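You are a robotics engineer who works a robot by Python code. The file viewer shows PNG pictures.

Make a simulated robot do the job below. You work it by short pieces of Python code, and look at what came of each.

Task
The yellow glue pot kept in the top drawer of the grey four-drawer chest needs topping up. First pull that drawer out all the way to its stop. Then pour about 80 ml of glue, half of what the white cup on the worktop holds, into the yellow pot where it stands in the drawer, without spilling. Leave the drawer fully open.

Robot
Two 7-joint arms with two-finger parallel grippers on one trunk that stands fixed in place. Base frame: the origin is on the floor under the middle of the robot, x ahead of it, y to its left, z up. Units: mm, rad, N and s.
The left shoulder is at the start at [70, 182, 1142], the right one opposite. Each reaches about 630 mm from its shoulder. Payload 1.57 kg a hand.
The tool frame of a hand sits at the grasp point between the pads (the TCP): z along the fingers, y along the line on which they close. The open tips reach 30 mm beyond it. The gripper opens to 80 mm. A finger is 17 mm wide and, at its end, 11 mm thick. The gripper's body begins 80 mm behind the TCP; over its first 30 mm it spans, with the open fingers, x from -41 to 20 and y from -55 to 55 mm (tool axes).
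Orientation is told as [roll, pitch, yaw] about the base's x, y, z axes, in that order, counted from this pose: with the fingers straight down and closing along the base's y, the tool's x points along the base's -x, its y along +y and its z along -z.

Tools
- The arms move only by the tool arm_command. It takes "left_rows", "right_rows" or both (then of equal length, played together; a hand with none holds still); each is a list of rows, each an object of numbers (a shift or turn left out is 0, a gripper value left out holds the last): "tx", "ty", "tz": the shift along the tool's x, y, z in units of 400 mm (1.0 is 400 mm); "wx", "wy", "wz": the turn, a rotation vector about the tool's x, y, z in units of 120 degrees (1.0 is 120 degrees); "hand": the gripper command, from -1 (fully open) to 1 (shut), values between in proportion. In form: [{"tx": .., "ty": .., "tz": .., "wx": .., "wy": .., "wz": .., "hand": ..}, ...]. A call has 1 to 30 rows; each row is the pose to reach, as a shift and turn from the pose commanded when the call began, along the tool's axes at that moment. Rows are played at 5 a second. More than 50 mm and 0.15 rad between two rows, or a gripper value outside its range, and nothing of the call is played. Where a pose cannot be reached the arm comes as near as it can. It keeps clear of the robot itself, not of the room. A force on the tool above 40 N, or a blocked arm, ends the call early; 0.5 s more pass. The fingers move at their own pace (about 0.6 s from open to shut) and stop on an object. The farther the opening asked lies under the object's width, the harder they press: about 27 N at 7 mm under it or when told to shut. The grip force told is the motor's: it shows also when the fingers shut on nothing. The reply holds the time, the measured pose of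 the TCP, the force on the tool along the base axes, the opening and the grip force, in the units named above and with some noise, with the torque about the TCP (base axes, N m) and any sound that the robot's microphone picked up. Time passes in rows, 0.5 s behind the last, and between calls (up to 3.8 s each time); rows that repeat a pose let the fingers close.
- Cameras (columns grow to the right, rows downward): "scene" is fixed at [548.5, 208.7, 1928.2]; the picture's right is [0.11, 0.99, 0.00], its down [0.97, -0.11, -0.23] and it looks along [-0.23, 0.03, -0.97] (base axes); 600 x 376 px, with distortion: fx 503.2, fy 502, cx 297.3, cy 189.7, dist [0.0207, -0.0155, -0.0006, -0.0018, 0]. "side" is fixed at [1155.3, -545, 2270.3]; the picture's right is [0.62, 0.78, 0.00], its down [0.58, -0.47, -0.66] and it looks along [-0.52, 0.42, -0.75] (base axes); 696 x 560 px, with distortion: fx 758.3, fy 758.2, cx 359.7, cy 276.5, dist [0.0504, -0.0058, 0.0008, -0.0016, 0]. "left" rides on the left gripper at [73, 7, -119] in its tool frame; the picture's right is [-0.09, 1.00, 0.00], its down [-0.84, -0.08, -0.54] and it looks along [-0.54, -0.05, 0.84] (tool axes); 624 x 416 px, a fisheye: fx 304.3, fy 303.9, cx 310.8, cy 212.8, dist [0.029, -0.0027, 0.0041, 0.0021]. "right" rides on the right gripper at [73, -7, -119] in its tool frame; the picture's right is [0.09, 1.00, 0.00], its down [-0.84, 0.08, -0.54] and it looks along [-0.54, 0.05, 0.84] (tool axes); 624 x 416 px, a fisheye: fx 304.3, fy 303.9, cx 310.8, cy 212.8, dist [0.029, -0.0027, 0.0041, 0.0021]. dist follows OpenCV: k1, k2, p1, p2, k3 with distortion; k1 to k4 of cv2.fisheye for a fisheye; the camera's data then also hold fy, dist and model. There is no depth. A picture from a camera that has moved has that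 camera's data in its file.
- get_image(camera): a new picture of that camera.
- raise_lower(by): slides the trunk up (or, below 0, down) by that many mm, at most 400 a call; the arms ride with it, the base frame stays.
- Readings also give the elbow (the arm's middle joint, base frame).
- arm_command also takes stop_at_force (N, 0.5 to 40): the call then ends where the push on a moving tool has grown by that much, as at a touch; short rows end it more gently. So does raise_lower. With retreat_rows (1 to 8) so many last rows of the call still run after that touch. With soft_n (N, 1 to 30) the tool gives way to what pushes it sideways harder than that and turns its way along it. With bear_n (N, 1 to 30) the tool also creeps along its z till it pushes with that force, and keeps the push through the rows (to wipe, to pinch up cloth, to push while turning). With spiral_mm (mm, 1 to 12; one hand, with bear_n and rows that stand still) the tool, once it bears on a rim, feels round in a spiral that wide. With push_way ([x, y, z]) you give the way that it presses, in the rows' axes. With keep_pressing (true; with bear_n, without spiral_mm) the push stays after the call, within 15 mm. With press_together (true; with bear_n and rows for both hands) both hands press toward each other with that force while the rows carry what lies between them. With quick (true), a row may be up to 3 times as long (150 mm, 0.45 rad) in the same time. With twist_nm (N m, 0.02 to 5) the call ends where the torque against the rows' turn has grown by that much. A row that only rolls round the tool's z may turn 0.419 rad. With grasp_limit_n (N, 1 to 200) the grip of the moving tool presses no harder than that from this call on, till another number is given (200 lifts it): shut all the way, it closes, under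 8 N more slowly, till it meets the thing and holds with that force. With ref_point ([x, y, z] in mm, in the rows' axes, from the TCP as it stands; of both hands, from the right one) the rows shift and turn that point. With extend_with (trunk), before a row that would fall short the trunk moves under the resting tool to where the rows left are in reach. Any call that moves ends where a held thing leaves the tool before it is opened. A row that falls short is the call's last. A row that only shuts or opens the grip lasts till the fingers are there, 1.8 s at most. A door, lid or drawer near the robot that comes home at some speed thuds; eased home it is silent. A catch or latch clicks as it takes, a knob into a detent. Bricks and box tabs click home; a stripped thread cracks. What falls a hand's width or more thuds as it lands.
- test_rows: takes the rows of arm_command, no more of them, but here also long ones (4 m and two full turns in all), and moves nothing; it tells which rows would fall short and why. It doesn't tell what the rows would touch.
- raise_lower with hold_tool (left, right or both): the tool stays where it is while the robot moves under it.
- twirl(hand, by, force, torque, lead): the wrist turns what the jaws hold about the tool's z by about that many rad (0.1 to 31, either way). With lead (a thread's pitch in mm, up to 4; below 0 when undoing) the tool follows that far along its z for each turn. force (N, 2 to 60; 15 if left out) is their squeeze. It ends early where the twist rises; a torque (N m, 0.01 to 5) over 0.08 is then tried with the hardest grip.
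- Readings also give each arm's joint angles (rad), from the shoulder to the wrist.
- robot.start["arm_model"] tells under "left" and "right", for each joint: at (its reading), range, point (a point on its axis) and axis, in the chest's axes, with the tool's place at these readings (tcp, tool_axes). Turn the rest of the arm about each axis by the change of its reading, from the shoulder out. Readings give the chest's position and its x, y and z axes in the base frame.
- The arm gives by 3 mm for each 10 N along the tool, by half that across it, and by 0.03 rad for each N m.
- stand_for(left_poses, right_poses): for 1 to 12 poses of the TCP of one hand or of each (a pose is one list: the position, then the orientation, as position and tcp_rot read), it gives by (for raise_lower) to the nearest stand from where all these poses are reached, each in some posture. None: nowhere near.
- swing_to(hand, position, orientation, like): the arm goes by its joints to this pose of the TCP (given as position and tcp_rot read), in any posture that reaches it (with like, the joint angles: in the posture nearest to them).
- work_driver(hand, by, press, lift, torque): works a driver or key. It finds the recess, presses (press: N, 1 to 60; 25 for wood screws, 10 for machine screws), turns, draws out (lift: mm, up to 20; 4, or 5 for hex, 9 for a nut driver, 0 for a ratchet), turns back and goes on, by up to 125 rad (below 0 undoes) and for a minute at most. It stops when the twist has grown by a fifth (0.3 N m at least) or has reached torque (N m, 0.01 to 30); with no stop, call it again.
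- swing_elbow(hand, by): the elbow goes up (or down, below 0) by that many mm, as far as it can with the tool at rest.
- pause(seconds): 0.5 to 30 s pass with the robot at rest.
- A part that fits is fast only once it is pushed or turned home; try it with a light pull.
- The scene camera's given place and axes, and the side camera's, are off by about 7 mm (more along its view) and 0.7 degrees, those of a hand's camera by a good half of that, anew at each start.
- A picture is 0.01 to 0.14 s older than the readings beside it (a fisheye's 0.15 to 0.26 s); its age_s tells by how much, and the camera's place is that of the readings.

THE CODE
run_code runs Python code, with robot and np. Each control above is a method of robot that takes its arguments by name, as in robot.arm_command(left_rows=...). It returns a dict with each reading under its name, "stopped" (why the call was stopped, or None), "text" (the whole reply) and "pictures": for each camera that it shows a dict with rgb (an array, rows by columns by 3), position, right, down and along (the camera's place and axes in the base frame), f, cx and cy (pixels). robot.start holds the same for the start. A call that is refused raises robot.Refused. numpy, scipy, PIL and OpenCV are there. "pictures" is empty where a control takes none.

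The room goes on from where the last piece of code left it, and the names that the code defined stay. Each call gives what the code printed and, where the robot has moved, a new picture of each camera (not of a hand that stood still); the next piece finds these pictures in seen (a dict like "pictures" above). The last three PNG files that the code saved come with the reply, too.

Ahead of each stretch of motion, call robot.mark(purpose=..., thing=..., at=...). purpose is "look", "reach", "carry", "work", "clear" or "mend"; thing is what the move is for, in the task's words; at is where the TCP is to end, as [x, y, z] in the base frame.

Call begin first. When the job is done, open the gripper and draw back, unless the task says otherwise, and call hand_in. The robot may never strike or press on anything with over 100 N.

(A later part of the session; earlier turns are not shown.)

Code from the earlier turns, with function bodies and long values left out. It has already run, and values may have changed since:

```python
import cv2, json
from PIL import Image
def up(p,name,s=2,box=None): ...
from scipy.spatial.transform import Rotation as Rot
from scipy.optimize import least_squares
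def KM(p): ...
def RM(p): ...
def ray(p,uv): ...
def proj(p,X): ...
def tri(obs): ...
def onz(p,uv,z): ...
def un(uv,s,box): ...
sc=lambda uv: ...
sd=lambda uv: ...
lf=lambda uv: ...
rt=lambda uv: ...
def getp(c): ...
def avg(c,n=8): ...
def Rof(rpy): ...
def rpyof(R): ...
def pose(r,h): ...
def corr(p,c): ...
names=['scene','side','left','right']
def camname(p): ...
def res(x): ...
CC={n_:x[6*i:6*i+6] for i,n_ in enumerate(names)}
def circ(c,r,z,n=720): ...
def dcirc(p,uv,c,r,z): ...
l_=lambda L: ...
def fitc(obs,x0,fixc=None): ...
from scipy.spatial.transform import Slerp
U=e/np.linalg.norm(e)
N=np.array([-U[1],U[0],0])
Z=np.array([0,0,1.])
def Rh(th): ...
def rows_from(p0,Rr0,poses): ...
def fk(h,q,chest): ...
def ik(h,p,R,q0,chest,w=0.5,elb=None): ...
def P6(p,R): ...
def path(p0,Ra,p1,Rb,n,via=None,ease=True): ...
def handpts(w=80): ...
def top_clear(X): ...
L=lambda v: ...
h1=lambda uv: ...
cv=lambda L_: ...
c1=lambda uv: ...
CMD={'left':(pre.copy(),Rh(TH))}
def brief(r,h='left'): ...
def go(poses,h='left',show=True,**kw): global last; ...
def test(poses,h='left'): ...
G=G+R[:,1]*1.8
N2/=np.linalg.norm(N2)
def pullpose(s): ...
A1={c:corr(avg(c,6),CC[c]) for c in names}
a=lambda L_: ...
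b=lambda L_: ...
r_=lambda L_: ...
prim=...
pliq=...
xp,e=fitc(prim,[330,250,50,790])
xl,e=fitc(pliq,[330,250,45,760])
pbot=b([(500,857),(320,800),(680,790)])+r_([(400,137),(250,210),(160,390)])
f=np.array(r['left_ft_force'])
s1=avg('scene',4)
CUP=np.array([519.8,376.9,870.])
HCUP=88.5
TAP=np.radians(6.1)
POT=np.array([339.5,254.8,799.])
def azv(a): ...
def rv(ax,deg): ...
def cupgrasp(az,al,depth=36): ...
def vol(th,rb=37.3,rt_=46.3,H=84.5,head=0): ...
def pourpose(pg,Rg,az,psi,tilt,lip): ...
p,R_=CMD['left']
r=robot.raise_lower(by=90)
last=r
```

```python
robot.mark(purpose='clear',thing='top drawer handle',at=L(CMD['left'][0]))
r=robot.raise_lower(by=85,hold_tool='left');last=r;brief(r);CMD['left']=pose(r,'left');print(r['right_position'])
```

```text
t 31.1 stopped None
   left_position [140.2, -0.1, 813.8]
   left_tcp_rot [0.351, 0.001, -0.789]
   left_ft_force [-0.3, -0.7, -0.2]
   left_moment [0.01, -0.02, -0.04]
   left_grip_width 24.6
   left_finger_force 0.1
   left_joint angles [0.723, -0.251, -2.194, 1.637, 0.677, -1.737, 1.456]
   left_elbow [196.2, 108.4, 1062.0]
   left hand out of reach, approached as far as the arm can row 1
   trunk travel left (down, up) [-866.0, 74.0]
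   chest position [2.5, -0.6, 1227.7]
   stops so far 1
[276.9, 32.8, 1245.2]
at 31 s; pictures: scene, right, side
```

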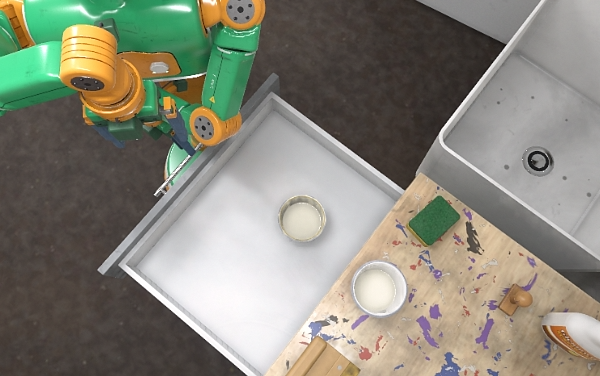

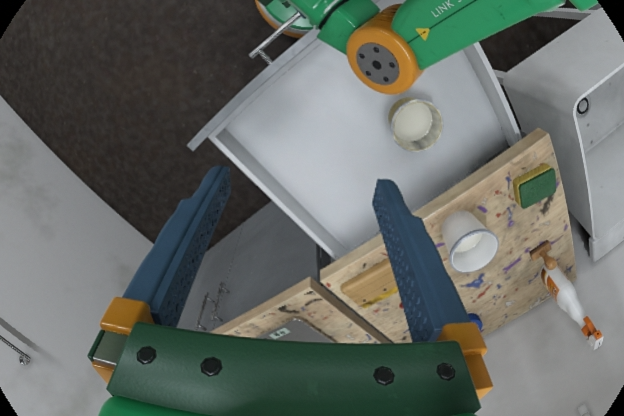

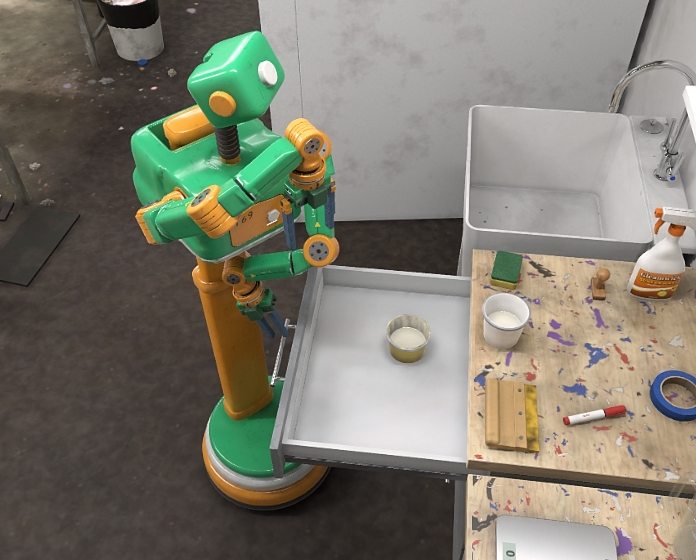

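```python
from scipy.interpolate import PchipInterpolator, CubicSpline
for o in([(A1['scene'],un((37,498),5,(90,170))),(A1['right'],(338/2-.25,326/2-.25))],[(A1['scene'],un((65,524),5,(90,170))),(A1['right'],(353/2-.25,337/2-.25))]):
    X,e=tri(o);print(X,X@N,e)
AZ,AL=247,20
pg,Rg=cupgrasp(AZ,AL)
p0,Ra=CMD['left']
def spline(P,n,ease=0.25):
    P=np.array(P);d=np.r_[0,np.cumsum(np.linalg.norm(np.diff(P,axis=0),axis=1))]
    f=PchipInterpolator(d,P)
    t=np.linspace(0,1,n*20+1);v=np.minimum(1,np.minimum(t,1-t)/ease);v=v*v*(3-2*v)*0.5+v*0.5
    s=np.cumsum(v);s=(s-s[0])/(s[-1]-s[0]);s=s[20::20]
    return f(s*d[-1]),s
def box_clear(X,n0,n1,z1):
    dn=np.maximum(X@N-n1,n0-X@N);dz=X[:,2]-z1
    return np.where((dn<0)&(dz<0),np.maximum(dn,dz),np.hypot(np.maximum(dn,0),np.maximum(dz,0))).min()
def cup_clear(X):
    dr=np.linalg.norm(X[:,:2]-CUP[:2],axis=1)-52;dz=X[:,2]-959
    return np.where((dr<0)&(dz<0),np.maximum(dr,dz),np.hypot(np.maximum(dr,0),np.maximum(dz,0))).min()
ppre=pg-Rg[:,2]*62
way=[p0,p0+Z*35,p0+Z*64-N*14,p0+Z*76-N*70,np.array([300,185,935]),np.array([420,305,1008]),ppre]
PP,s=spline(way,24)
sl=Slerp([0,1],Rot.from_matrix([Ra,Rg]))
ss=lambda u:(lambda t:t*t*(3-2*t))(np.clip(u,0,1))
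ps=[(p,sl(ss((u-0.1)/0.85)).as_matrix(),25+9*(u>0.5)) for p,u in zip(PP,s)]
q=np.array(last['left_joint angles']);c2=np.array(last['chest position'])
for p,R_,w in ps:
    X=p+handpts(w)@R_.T;q,er,pts=ik('left',p,R_,q,c2)
    print(p.round(),round(box_clear(X,-166,-145,834)),round(top_clear(X)),round(cup_clear(X)),round(er,1),q,pts[3].round(),pts[5].round())
print(test(ps+[(pg,Rg)]))
```

```text
[ 407.318 -193.191  830.101] -154.4376055665014 [[0.8, 0.1], [-0.9, -0.1]]
[ 419.285 -182.796  825.569] -170.2581834020468 [[1.0, 0.1], [-1.2, -0.1]]
[140.  -0. 816.] 13 435 451 0.0 [ 0.733 -0.238 -2.188  1.667  0.68  -1.742  1.461] [ 200.  110. 1065.] [  89.  -51. 1013.]
[140.  -0. 822.] 13 435 451 0.0 [ 0.745 -0.237 -2.174  1.699  0.692 -1.768  1.469] [ 202.  110. 1067.] [  89.  -51. 1020.]
[140.  -0. 835.] 13 434 451 0.0 [ 0.766 -0.236 -2.147  1.756  0.714 -1.815  1.483] [ 206.  110. 1070.] [  89.  -51. 1032.]
[140.   0. 853.] 12 433 450 0.0 [ 0.793 -0.235 -2.104  1.834  0.75  -1.882  1.504] [ 211.  110. 1074.] [  89.  -51. 1050.]
[149.   8. 876.] 22 421 439 0.0 [ 0.85  -0.196 -2.038  1.959  0.8   -1.956  1.52 ] [ 222.  117. 1082.] [  98.  -43. 1074.]
[166.  25. 884.] 25 397 414 0.0 [ 0.916 -0.097 -2.006  2.062  0.811 -1.952  1.504] [ 236.  138. 1090.] [ 115.  -25. 1082.]
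[190.  49. 890.] 19 364 381 0.0 [ 0.998  0.049 -1.987  2.169  0.804 -1.909  1.464] [ 250.  170. 1102.] [ 138.    1. 1088.]
[210.  71. 897.] 33 334 351 0.0 [ 1.071  0.197 -1.975  2.265  0.79  -1.858  1.424] [ 258.  202. 1116.] [ 157.   27. 1095.]
[228.  95. 904.] 60 304 321 0.0 [ 1.142  0.36  -1.971  2.347  0.769 -1.788  1.368] [ 260.  237. 1133.] [ 174.   55. 1103.]
[247. 119. 911.] 89 275 291 0.0 [ 1.212  0.538 -1.97   2.407  0.747 -1.696  1.289] [ 253.  273. 1151.] [ 191.   85. 1111.]
[265. 143. 919.] 119 246 262 0.0 [ 1.278  0.722 -1.966  2.44   0.738 -1.587  1.186] [ 238.  308. 1169.] [ 208.  114. 1119.]
[283. 166. 927.] 144 214 228 0.0 [ 1.34   0.898 -1.954  2.44   0.756 -1.469  1.062] [ 217.  337. 1186.] [ 224.  143. 1127.]
[303. 188. 936.] 174 188 200 0.0 [ 1.398  1.05  -1.931  2.405  0.81  -1.354  0.924] [ 194.  358. 1199.] [ 241.  171. 1136.]
[322. 209. 949.] 205 164 171 0.0 [ 1.457  1.173 -1.897  2.349  0.902 -1.261  0.776] [ 173.  372. 1210.] [ 257.  198. 1148.]
[340. 230. 964.] 237 145 143 0.0 [ 1.515  1.264 -1.856  2.272  1.023 -1.198  0.62 ] [ 156.  381. 1217.] [ 274.  225. 1163.]
[360. 251. 980.] 269 132 116 0.0 [ 1.565  1.318 -1.815  2.169  1.15  -1.162  0.465] [ 146.  385. 1223.] [ 291.  250. 1179.]
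[380. 271. 995.] 300 123 89 0.0 [ 1.602  1.334 -1.78   2.039  1.266 -1.144  0.319] [ 143.  386. 1226.] [ 308.  274. 1192.]
[ 401.  290. 1005.] 330 117 64 0.0 [ 1.621  1.313 -1.754  1.883  1.363 -1.13   0.183] [ 148.  385. 1228.] [ 328.  296. 1201.]
[ 422.  306. 1008.] 356 112 43 0.0 [ 1.619  1.262 -1.739  1.71   1.439 -1.11   0.059] [ 158.  381. 1229.] [ 348.  314. 1204.]
[ 442.  319. 1008.] 377 110 28 0.0 [ 1.606  1.194 -1.727  1.539  1.5   -1.095 -0.052] [ 171.  374. 1229.] [ 368.  328. 1205.]
[ 458.  329. 1009.] 392 109 21 0.0 [ 1.593  1.126 -1.715  1.388  1.549 -1.092 -0.145] [ 184.  367. 1228.] [ 384.  337. 1205.]
[ 469.  334. 1009.] 401 106 22 0.0 [ 1.583  1.075 -1.705  1.277  1.582 -1.092 -0.212] [ 194.  361. 1227.] [ 395.  343. 1205.]
[ 475.  337. 1009.] 406 105 22 0.0 [ 1.577  1.047 -1.7    1.216  1.599 -1.094 -0.248] [ 199.  357. 1227.] [ 400.  346. 1205.]
[ 476.  338. 1009.] 408 105 22 0.0 [ 1.575  1.039 -1.698  1.2    1.604 -1.094 -0.258] [ 200.  356. 1226.] [ 402.  347. 1205.]
every row is in reach
at 31 s; pictures: scene, side
```

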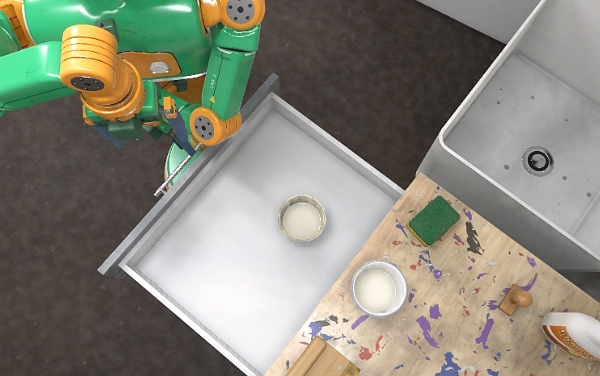

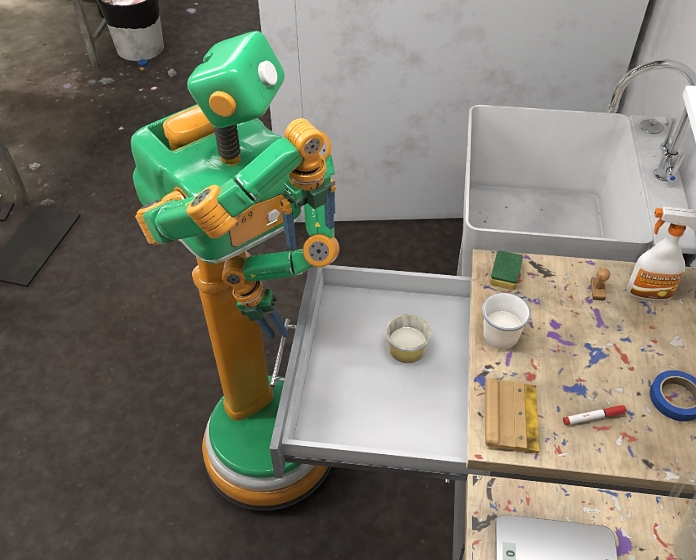

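```python
way=[p0,p0+Z*48+N*1,p0+Z*69-N*16,p0+Z*78-N*70,np.array([315,175,930]),np.array([425,300,1008]),ppre]
PP,s=spline(way,26,0.3)
ps=[(p,sl(ss((u-0.1)/0.85)).as_matrix(),25+9*(u>0.5)) for p,u in zip(PP,s)]
t=test(ps+[(pg,Rg)]);print(t)
assert t.startswith('every')
robot.mark(purpose='reach',thing='white cup',at=L(pg))
r=go(ps)
B3=corr(avg('left',4),CC['left'])
def draw(p,curves,name,s,box,cols=None):
    im=cv2.resize(np.asarray(p['rgb']).astype(np.uint8)[box[1]:box[3],box[0]:box[2]],None,fx=s,fy=s,interpolation=cv2.INTER_CUBIC)
    C=[(255,0,0),(0,160,0),(0,0,255),(255,0,255),(0,200,200),(255,128,0)]
    for i,cu in enumerate(curves):
        uv=(np.atleast_2d(proj(p,cu))-box[:2]+.5)*s-.5
        for u in uv:
            if np.all(np.abs(u)<5000): cv2.circle(im,(int(round(u[0])),int(round(u[1]))),1,C[i%6],-1)
    if name: Image.fromarray(im).save(name)
    return im
draw(B3,[circ(CUP,51.5,958.5,90),circ(CUP,46.3,958.5,90),circ(CUP,41,906.4,90),circ(CUP,39.3,870,60)],'a.png',4,(240,50,540,310))
```

```text
every row is in reach
t 37.3 stopped None
   left_position [475.8, 337.5, 1008.4]
   left_tcp_rot [0.115, -0.347, -0.441]
   left_ft_force [-0.2, -0.4, -0.9]
   left_moment [0.02, -0.01, 0.01]
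   left_grip_width 33.7
   left_finger_force 0.0
   left_joint angles [1.712, 1.037, -1.909, 1.25, 1.679, -1.025, -0.223]
   left_elbow [199.8, 359.1, 1241.8]
   left joints allow a turn about the tool's z of [2.793, -3.316]
   trunk travel left (down, up) [-866.0, 74.0]
   chest position [2.4, 3.0, 1229.8]
   stops so far 1
   err [-0.412 -0.476 -0.266] [ 0.001 -0.001 -0.   ]
at 37 s; pictures: scene, left, side, a.png
```

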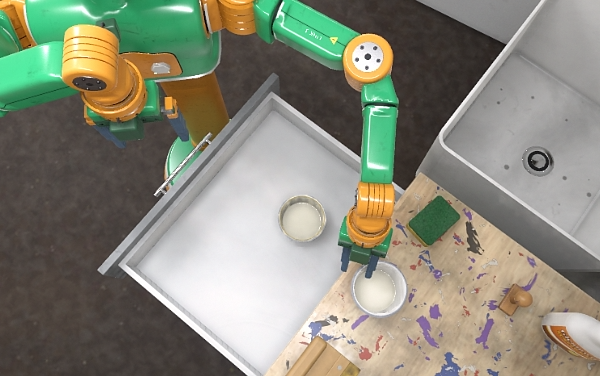

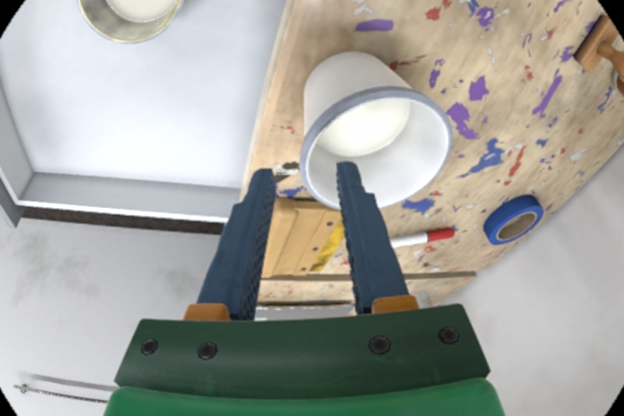

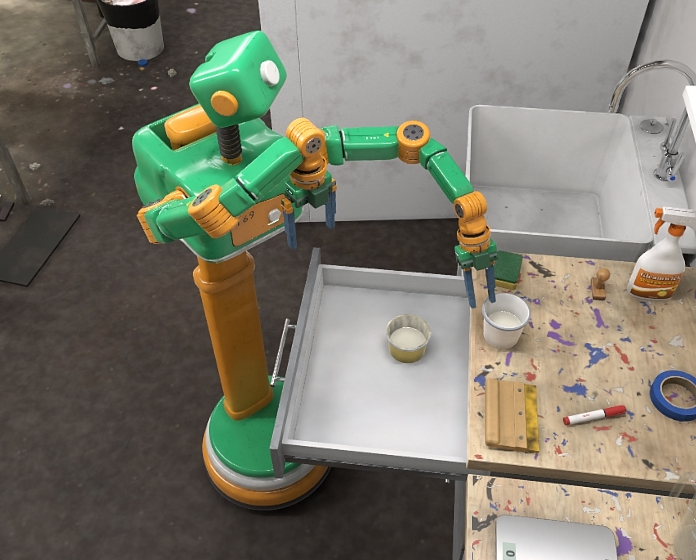

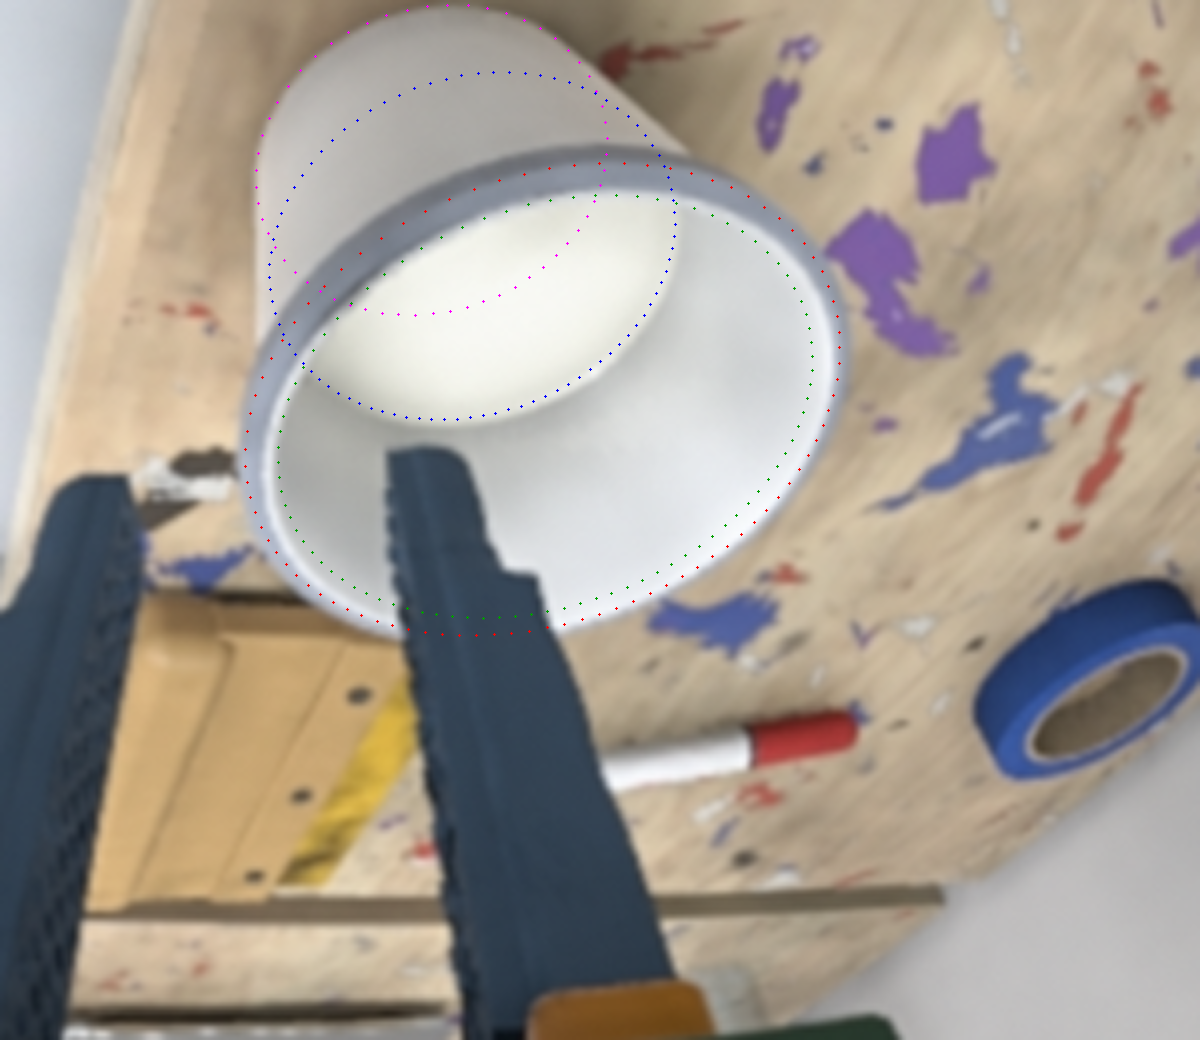

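```python
A2={c:corr(avg(c,8),CC[c]) for c in names}
pg=pg+azv(AZ)*0.5
ps=[(p,R_,33-15*min(1,(i+1)/6)) for i,(p,R_) in enumerate(path(ppre,Rg,pg,Rg,7))]
r=go(ps)
r=robot.pause(seconds=2);print(r['text']);tare=r
B4=corr(avg('left',6),CC['left'])
draw(B4,[circ(CUP,52.5,958.5,90),circ(CUP,47.5,958.5,90),circ(CUP,41.5,906.4,90),circ(CUP,39.3,870,60)],'a.png',4,(240,50,560,330))
```

```text
t 39.0 stopped None
   left_position [496.6, 332.7, 950.9]
   left_tcp_rot [0.116, -0.347, -0.443]
   left_ft_force [-0.5, 0.6, 0.6]
   left_moment [0.04, 0.0, 0.02]
   left_grip_width 17.7
   left_finger_force 0.1
   left_joint angles [1.489, 0.871, -1.869, 0.977, 1.745, -0.876, -0.342]
   left_elbow [225.6, 330.9, 1211.1]
   left joints allow a turn about the tool's z of [2.618, -3.491]
   trunk travel left (down, up) [-866.0, 74.0]
   chest position [2.7, 2.9, 1229.8]
   stops so far 1
   err [-1.355 -2.229  0.165] [ 0.002 -0.001 -0.002]
time_s: 41.0
left_position: [496.5, 332.8, 951.1]
left_tcp_rot: [0.116, -0.347, -0.443]
left_ft_force: [-0.6, -0.2, 0.2]
left_mean force: [0.12, -0.11, -0.07]
left_moment: [-0.01, -0.02, -0.01]
left_grip_width: 17.8
left_finger_force: 0.0
left_joint angles: [1.491, 0.873, -1.869, 0.979, 1.744, -0.874, -0.34]
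left_elbow: [226.3, 334.5, 1208.5]
right_position: [277.8, 34.6, 1245.5]
right_tcp_rot: [-0.001, 0.001, 0.0]
right_ft_force: [0.4, -0.1, -0.3]
right_mean force: [-0.11, 0.03, -0.02]
right_moment: [-0.01, 0.02, 0.02]
right_grip_width: 80.1
right_finger_force: 0.1
right_joint angles: [2.189, -0.08, -1.23, 1.19, -1.051, 2.011, -1.642]
right_elbow: [242.6, -142.6, 1361.5]
trunk travel left (down, up): [-866.0, 74.0]
chest position: [2.6, 2.9, 1229.8]
chest axes: [[1.0, 0.0, -0.0028], [0.0, 1.0, -0.0019], [0.0028, 0.0019, 1.0]]
stops so far: 1
at 41 s; pictures: scene, left, side, a.png
```

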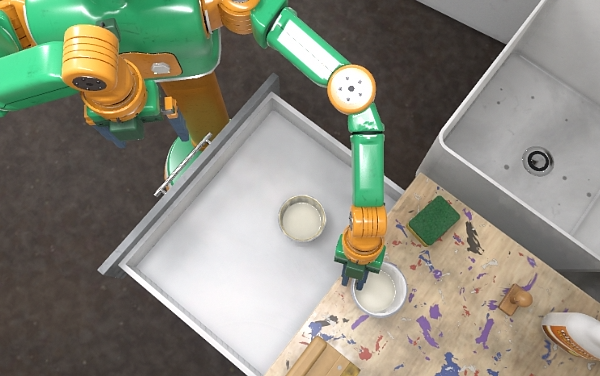

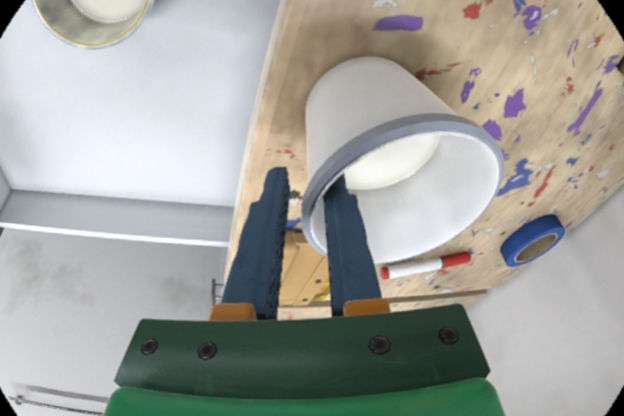

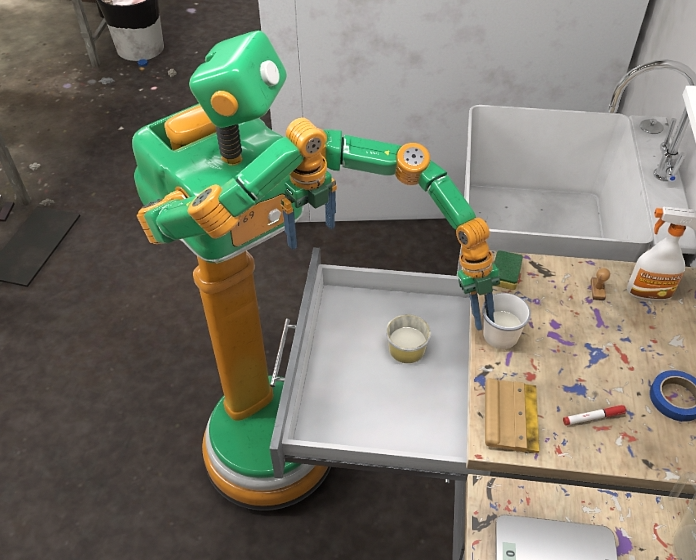

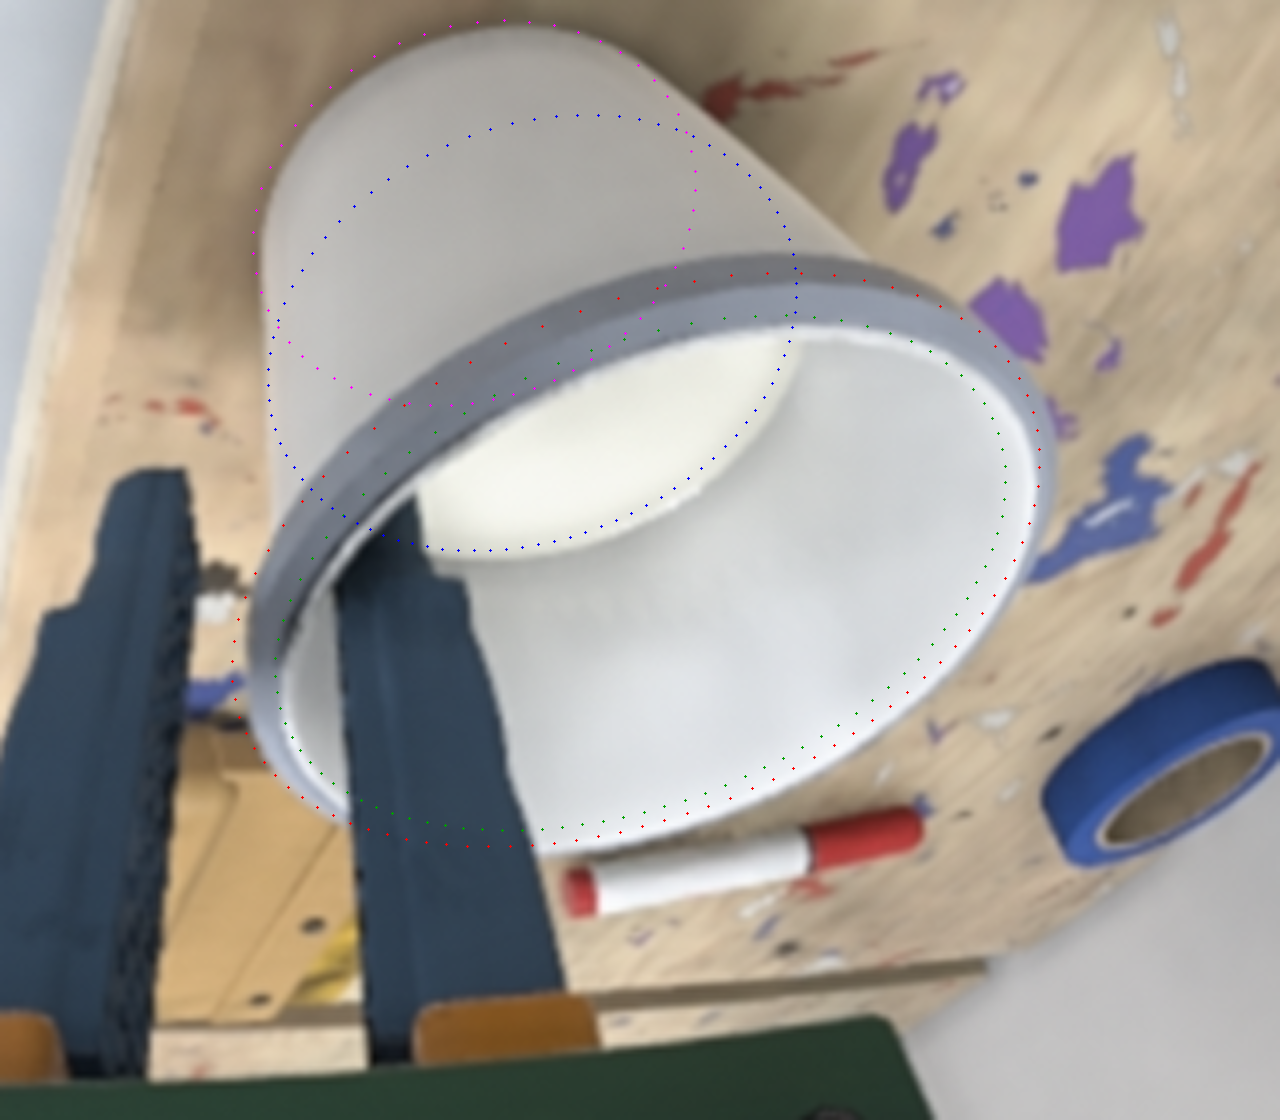

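```python
pg2=pg+Rg[:,1]*1.5
r=go([(pg2,Rg,12),(pg2,Rg,6),(pg2,Rg,0),(pg2,Rg,0)])
B5=corr(avg('left',6),CC['left']);grip_r=r
draw(B5,[circ(CUP,52.5,958.5,90),circ(CUP,47.5,958.5,90),circ(CUP,41.5,906.4,90),circ(CUP,39.3,870,60)],'a.png',4,(240,50,560,330))
```

```text
t 42.0 stopped None
   left_position [496.6, 335.2, 951.6]
   left_tcp_rot [0.116, -0.347, -0.445]
   left_ft_force [1.5, -0.5, 2.4]
   left_mean force [0.39, -0.32, 1.13]
   left_moment [0.11, -0.07, -0.08]
   left_grip_width 6.2
   left_finger_force 26.6
   left_joint angles [1.485, 0.866, -1.864, 0.956, 1.752, -0.88, -0.361]
   left_elbow [228.2, 335.2, 1209.7]
   left joints allow a turn about the tool's z of [2.618, -3.491]
   trunk travel left (down, up) [-866.0, 74.0]
   chest position [4.0, 1.1, 1229.7]
   stops so far 1
   err [-1.938 -1.102  0.706] [ 0.002 -0.001 -0.004]
at 42 s; pictures: scene, left, side, a.png
```

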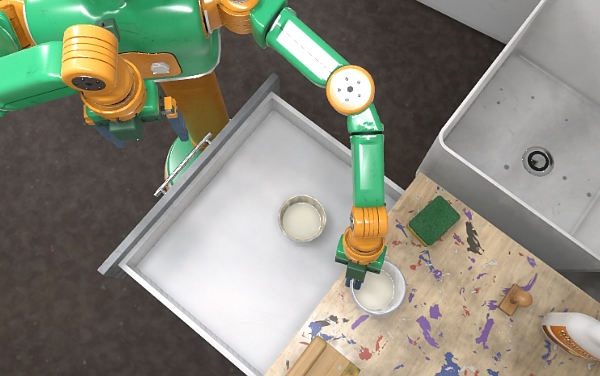

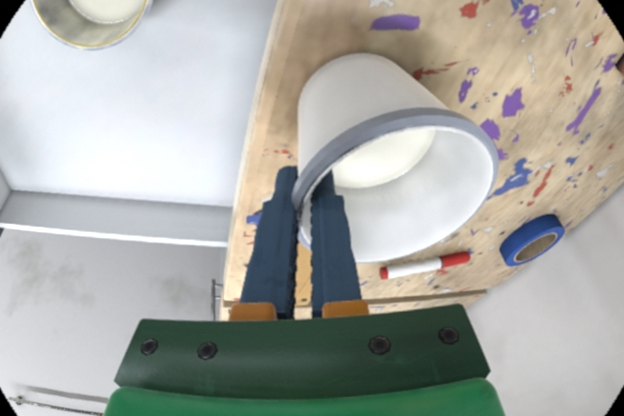

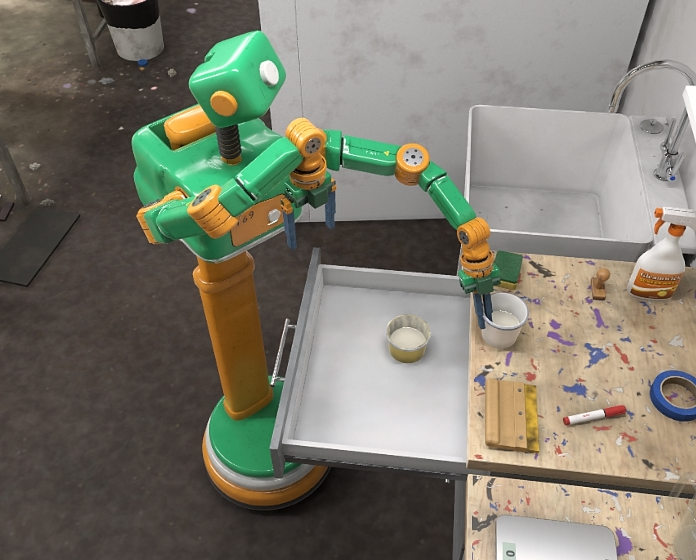

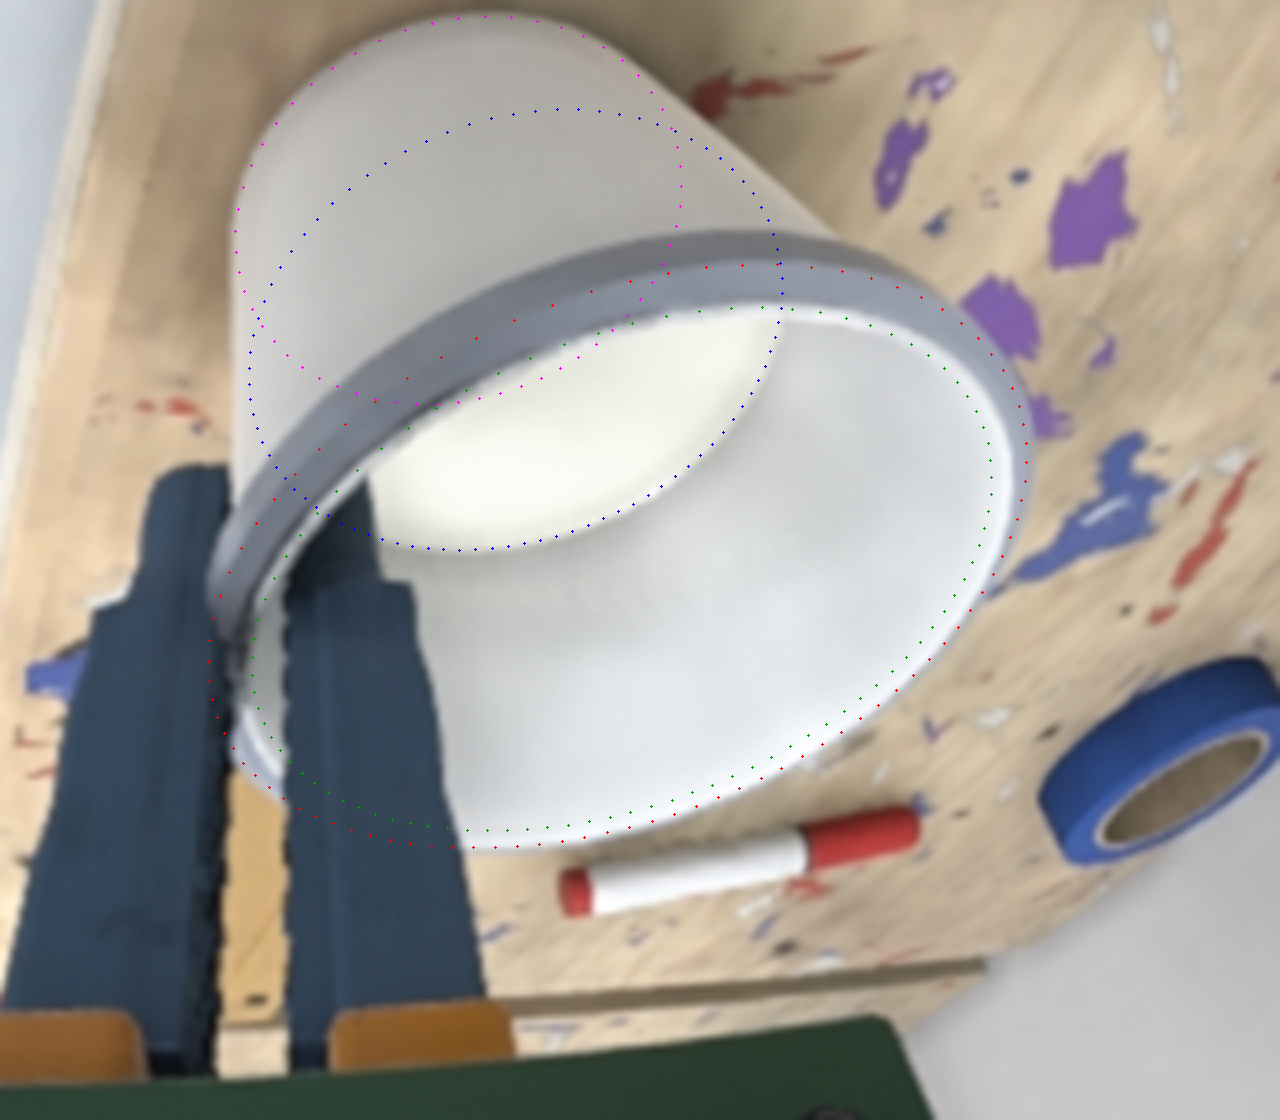

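```python
pG,RG=pose(grip_r,'left')
CT=RG.T@(CUP-pG); AT=RG.T@Z      # cup base centre and axis in the tool frame
PSI=85
pend,Rend=pourpose(pG,RG,AZ,PSI,42,POT+Z*48-azv(PSI)*15)
robot.mark(purpose='carry',thing='white cup',at=L(pend))
r=go(path(pg2,Rg,pg2+Z*28+N*4,Rg,6))
r=robot.pause(seconds=2);print(r['left_mean force'],r['left_moment'],r['left_grip_width'])
B6=corr(avg('left',6),CC['left'])
def circ3(c,a,r,n=90):
    a=a/np.linalg.norm(a);u=np.cross(a,[1,0,0.]);u/=np.linalg.norm(u);v=np.cross(a,u);t=np.linspace(0,2*np.pi,n,endpoint=False)
    return c+r*(np.cos(t)[:,None]*u+np.sin(t)[:,None]*v)
def cupcurves(p,R):
    c=p+R@CT;a=R@AT
    return [circ3(c+a*HCUP,a,52.5),circ3(c+a*HCUP,a,47.5),circ3(c,a,39.3,60)]
draw(B6,cupcurves(*pose(r,'left')),'a.png',4,(240,40,560,320))
```

```text
t 43.5 stopped None
   left_position [495.8, 333.1, 979.5]
   left_tcp_rot [0.11, -0.345, -0.441]
   left_ft_force [-0.4, -0.5, -1.9]
   left_moment [-0.11, 0.03, 0.03]
   left_grip_width 6.1
   left_finger_force 27.2
   left_joint angles [1.62, 0.911, -1.934, 1.063, 1.759, -0.937, -0.302]
   left_elbow [222.1, 343.2, 1224.9]
   left joints allow a turn about the tool's z of [2.618, -3.316]
   trunk travel left (down, up) [-866.0, 74.0]
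   chest position [3.9, 2.3, 1227.8]
   stops so far 1
   err [ 0.111 -0.394  0.606] [-0.002  0.003 -0.002]
[-0.14, -0.04, -2.17] [-0.05, 0.06, 0.0] 6.1
at 46 s; pictures: scene, left, side, a.png
```

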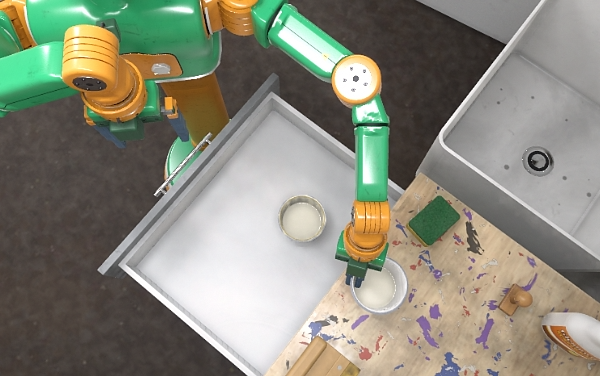

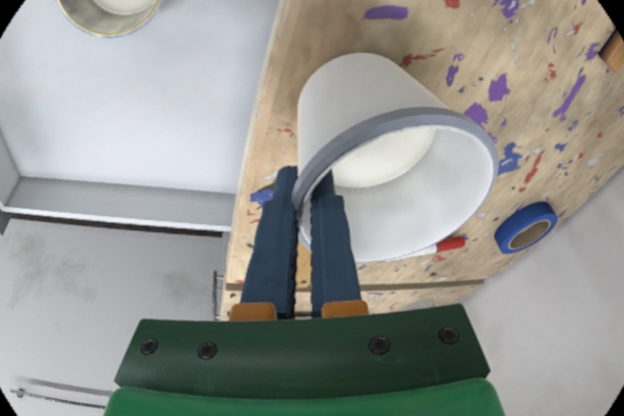

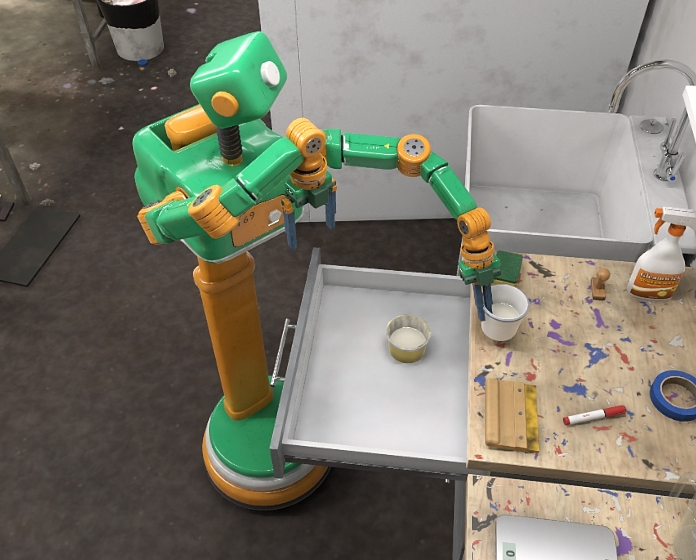

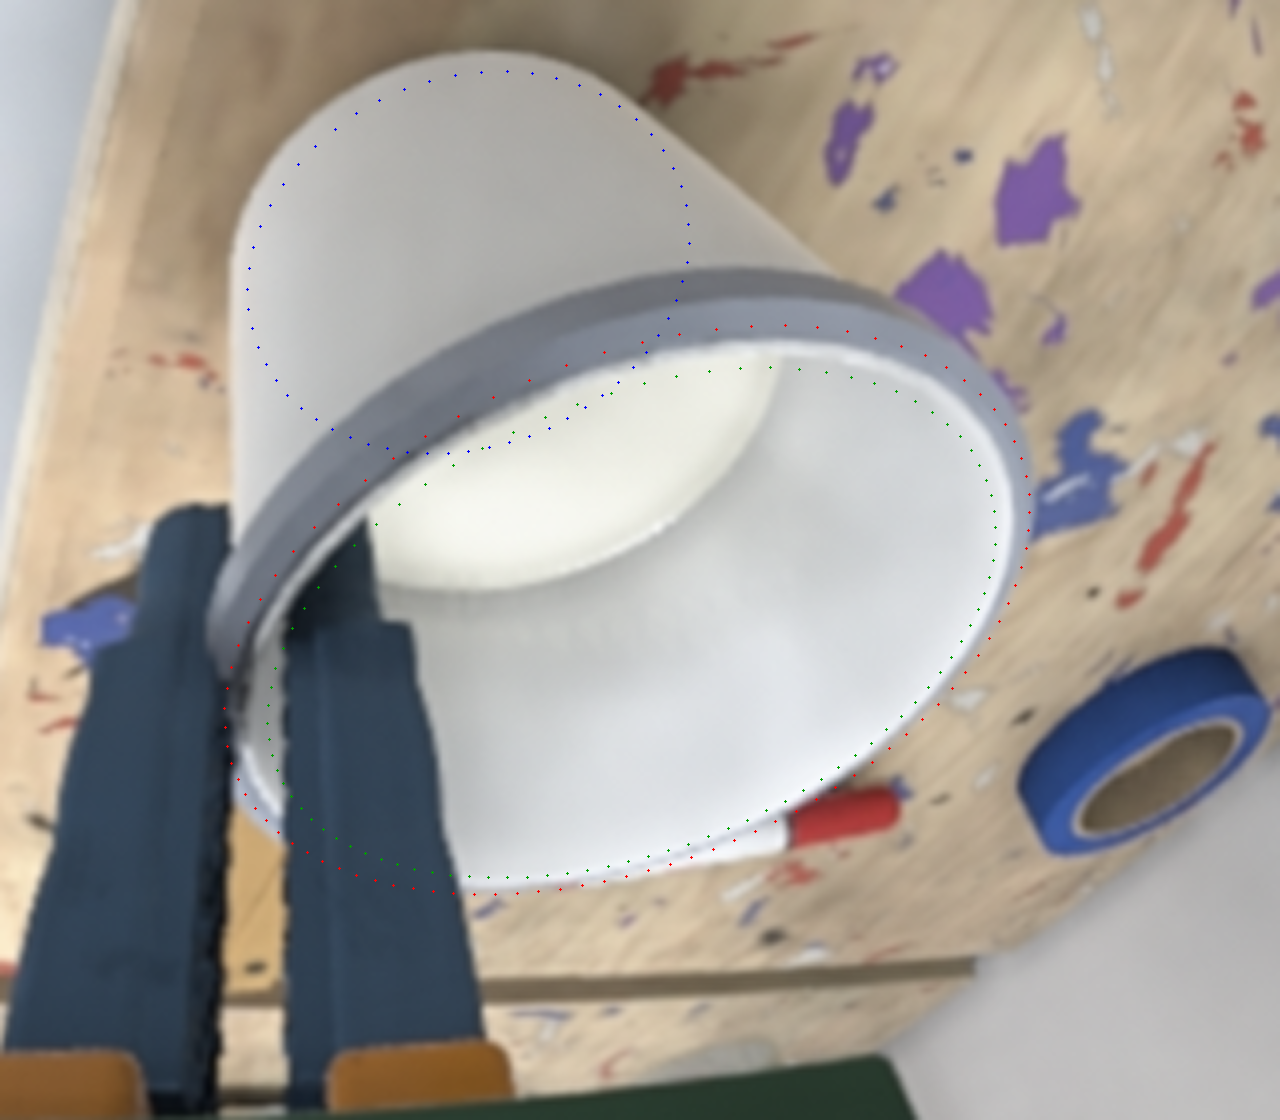

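```python
for B,rr in((B4,tare),(B5,grip_r),(B6,r)):
    p,R_=pose(rr,'left');print(R_.T@(B['position']-p),R_.T@B['along'],R_.T@B['right'],p)
print(r['text'])
lift_r=r
A3={c:corr(avg(c,4),CC[c]) for c in('scene','side','right')}
cc_=cupcurves(*pose(r,'left'))
ims=[draw(A3['scene'],cc_,None,7,(340,245,420,325)),draw(A3['side'],cc_,None,7,(465,272,545,352)),draw(A3['right'],cc_,None,7,(435,215,515,295))]
Image.fromarray(np.hstack(ims)).save('a.png')
```

```text
[  74.951   11.225 -123.774] [-0.538 -0.048  0.842] [-0.09   0.996 -0.   ] [496.5 332.8 951.1]
[  73.114   11.415 -122.671] [-0.535 -0.047  0.843] [-0.091  0.996 -0.002] [496.6 335.2 951.6]
[  75.4     10.202 -123.812] [-0.535 -0.05   0.844] [-0.091  0.996  0.001] [495.9 333.1 979.3]
time_s: 45.5
left_position: [495.9, 333.1, 979.3]
left_tcp_rot: [0.11, -0.347, -0.441]
left_ft_force: [-0.8, -0.9, -1.8]
left_mean force: [-0.14, -0.04, -2.17]
left_moment: [-0.05, 0.06, 0.0]
left_grip_width: 6.1
left_finger_force: 27.1
left_joint angles: [1.616, 0.911, -1.932, 1.061, 1.761, -0.937, -0.304]
left_elbow: [222.1, 343.2, 1224.9]
right_position: [278.1, 34.8, 1245.5]
right_tcp_rot: [-0.001, 0.001, 0.0]
right_ft_force: [0.1, 0.8, 0.0]
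right_mean force: [0.0, 0.02, -0.28]
right_moment: [0.03, -0.02, 0.03]
right_grip_width: 80.1
right_finger_force: 0.1
right_joint angles: [2.192, -0.082, -1.229, 1.183, -1.049, 2.014, -1.646]
right_elbow: [240.3, -142.7, 1358.5]
trunk travel left (down, up): [-866.0, 74.0]
chest position: [4.0, 2.4, 1227.9]
chest axes: [[1.0, 0.0, -0.0033], [0.0, 1.0, -0.0022], [0.0033, 0.0022, 1.0]]
stops so far: 1
at 46 s; pictures: a.png
```

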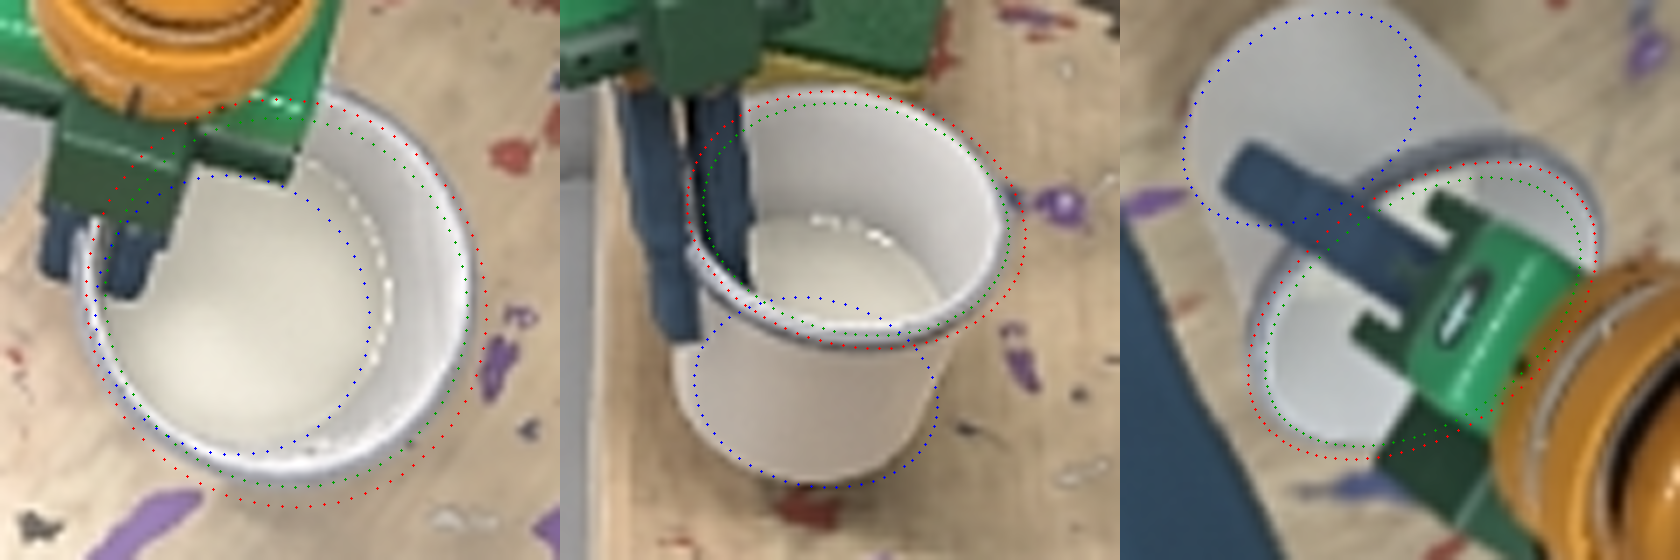

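```python
def onplane(p,uv,c,a):
    d=ray(p,uv);return p['position']+d*((c-p['position'])@a)/(d@a)
def silr(p,uv,c,a):
    d=ray(p,uv);n=np.cross(d,a);n/=np.linalg.norm(n);w=p['position']-c
    t=np.linalg.lstsq(np.c_[d,-a],-w,rcond=None)[0];return abs(w@n),t[1],abs(d@a)/np.linalg.norm(np.cross(d,a))
def cupres(c,a,dim,rimt,bot,sil):
    ro,rb,rw,H=dim;k=(rw-rb)/H;o=[]
    for p,uv in rimt:o.append(np.linalg.norm(onplane(p,uv,c+a*H,a)-c-a*H)-ro)
    for p,uv in bot:o.append(np.linalg.norm(onplane(p,uv,c,a)-c)-rb)
    for p,uv in sil:
        d,h,ct=silr(p,uv,c,a);o.append(d*np.sqrt(1-(k*ct)**2)-(rb+k*h))
    return o
b4=lambda L_:[(B4,un(u,4,(240,50))) for u in L_]
b6=lambda L_:[(B6,un(u,4,(240,40))) for u in L_]
O4=(b4([(800,283),(600,314),(950,308),(1055,470),(1022,590),(900,733),(700,829),(560,854),(300,802),(249,690)]),b4([(510,26),(340,88),(640,66),(275,180)]),b4([(266,330),(274,520),(740,150),(860,252)]))
O6=(b6([(760,297),(560,333),(920,322),(1035,490),(1000,620),(880,755),(700,848),(500,887),(270,825),(234,770)]),b6([(485,50),(310,115),(610,85),(245,205)]),b6([(232,350),(232,520),(710,172),(830,272)]))
pL,RL=pose(lift_r,'left')
def f(x):
    dim=x[:4];c4=x[4:7];a4=np.array([x[7],x[8],1]);a4/=np.linalg.norm(a4);c6=x[9:12];a6=np.array([x[12],x[13],1]);a6/=np.linalg.norm(a6)
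    return np.r_[np.array(cupres(c4,a4,dim,*O4))/.4,np.array(cupres(c6,a6,dim,*O6))/.4,(c4-CUP)/1.5,x[7:9]/.005,(dim[3]-88.5)/1,(dim[0]-52.5)/.7]
s=least_squares(f,np.r_[52.5,39.3,49,88.5,CUP,0,0,pL+RL@CT,0,0]);x=s.x;print(x,np.round(s.fun,1))
print(np.sqrt(np.diag(np.linalg.inv(s.jac.T@s.jac))))
print('old',pL+RL@CT,RL@AT)
a6=np.array([x[12],x[13],1]);a6/=np.linalg.norm(a6)
CT=RL.T@(x[9:12]-pL);AT=RL.T@a6;DIM=x[:4];HCUP=DIM[3]
cc_=cupcurves(pL,RL)
ims=[draw(A3['scene'],cc_,None,7,(340,245,420,325)),draw(A3['side'],cc_,None,7,(465,272,545,352)),draw(A3['right'],cc_,None,7,(435,205,515,285))]
Image.fromarray(np.hstack(ims)).save('a.png');draw(B6,cc_,'b.png',3,(240,40,560,320));
```

```text
[ 51.788  38.76   48.186  90.016 519.854 378.359 872.034  -0.015  -0.003 513.636 374.546 897.899  -0.005   0.008] [-0.2  1.6  0.8 -1.2 -0.7  4.8  0.1 -3.6  0.8 -1.1 -0.9  1.  -1.1  0.9  0.4 -0.6 -1.3  0.1 -0.6  0.2  0.8  0.1  1.2  2.9 -1.  -2.  -0.8 -2.7 -1.1  0.4 -0.3
  1.3  1.9  2.2 -2.1 -0.7  0.   1.   1.4 -3.  -0.5  1.5 -1. ]
[0.37  0.458 0.398 0.655 0.849 0.196 0.939 0.003 0.003 0.873 0.243 0.972 0.004 0.005]
old [518.821 374.429 897.433] [0.002 0.005 1.   ]
at 46 s; pictures: a.png, b.png
```

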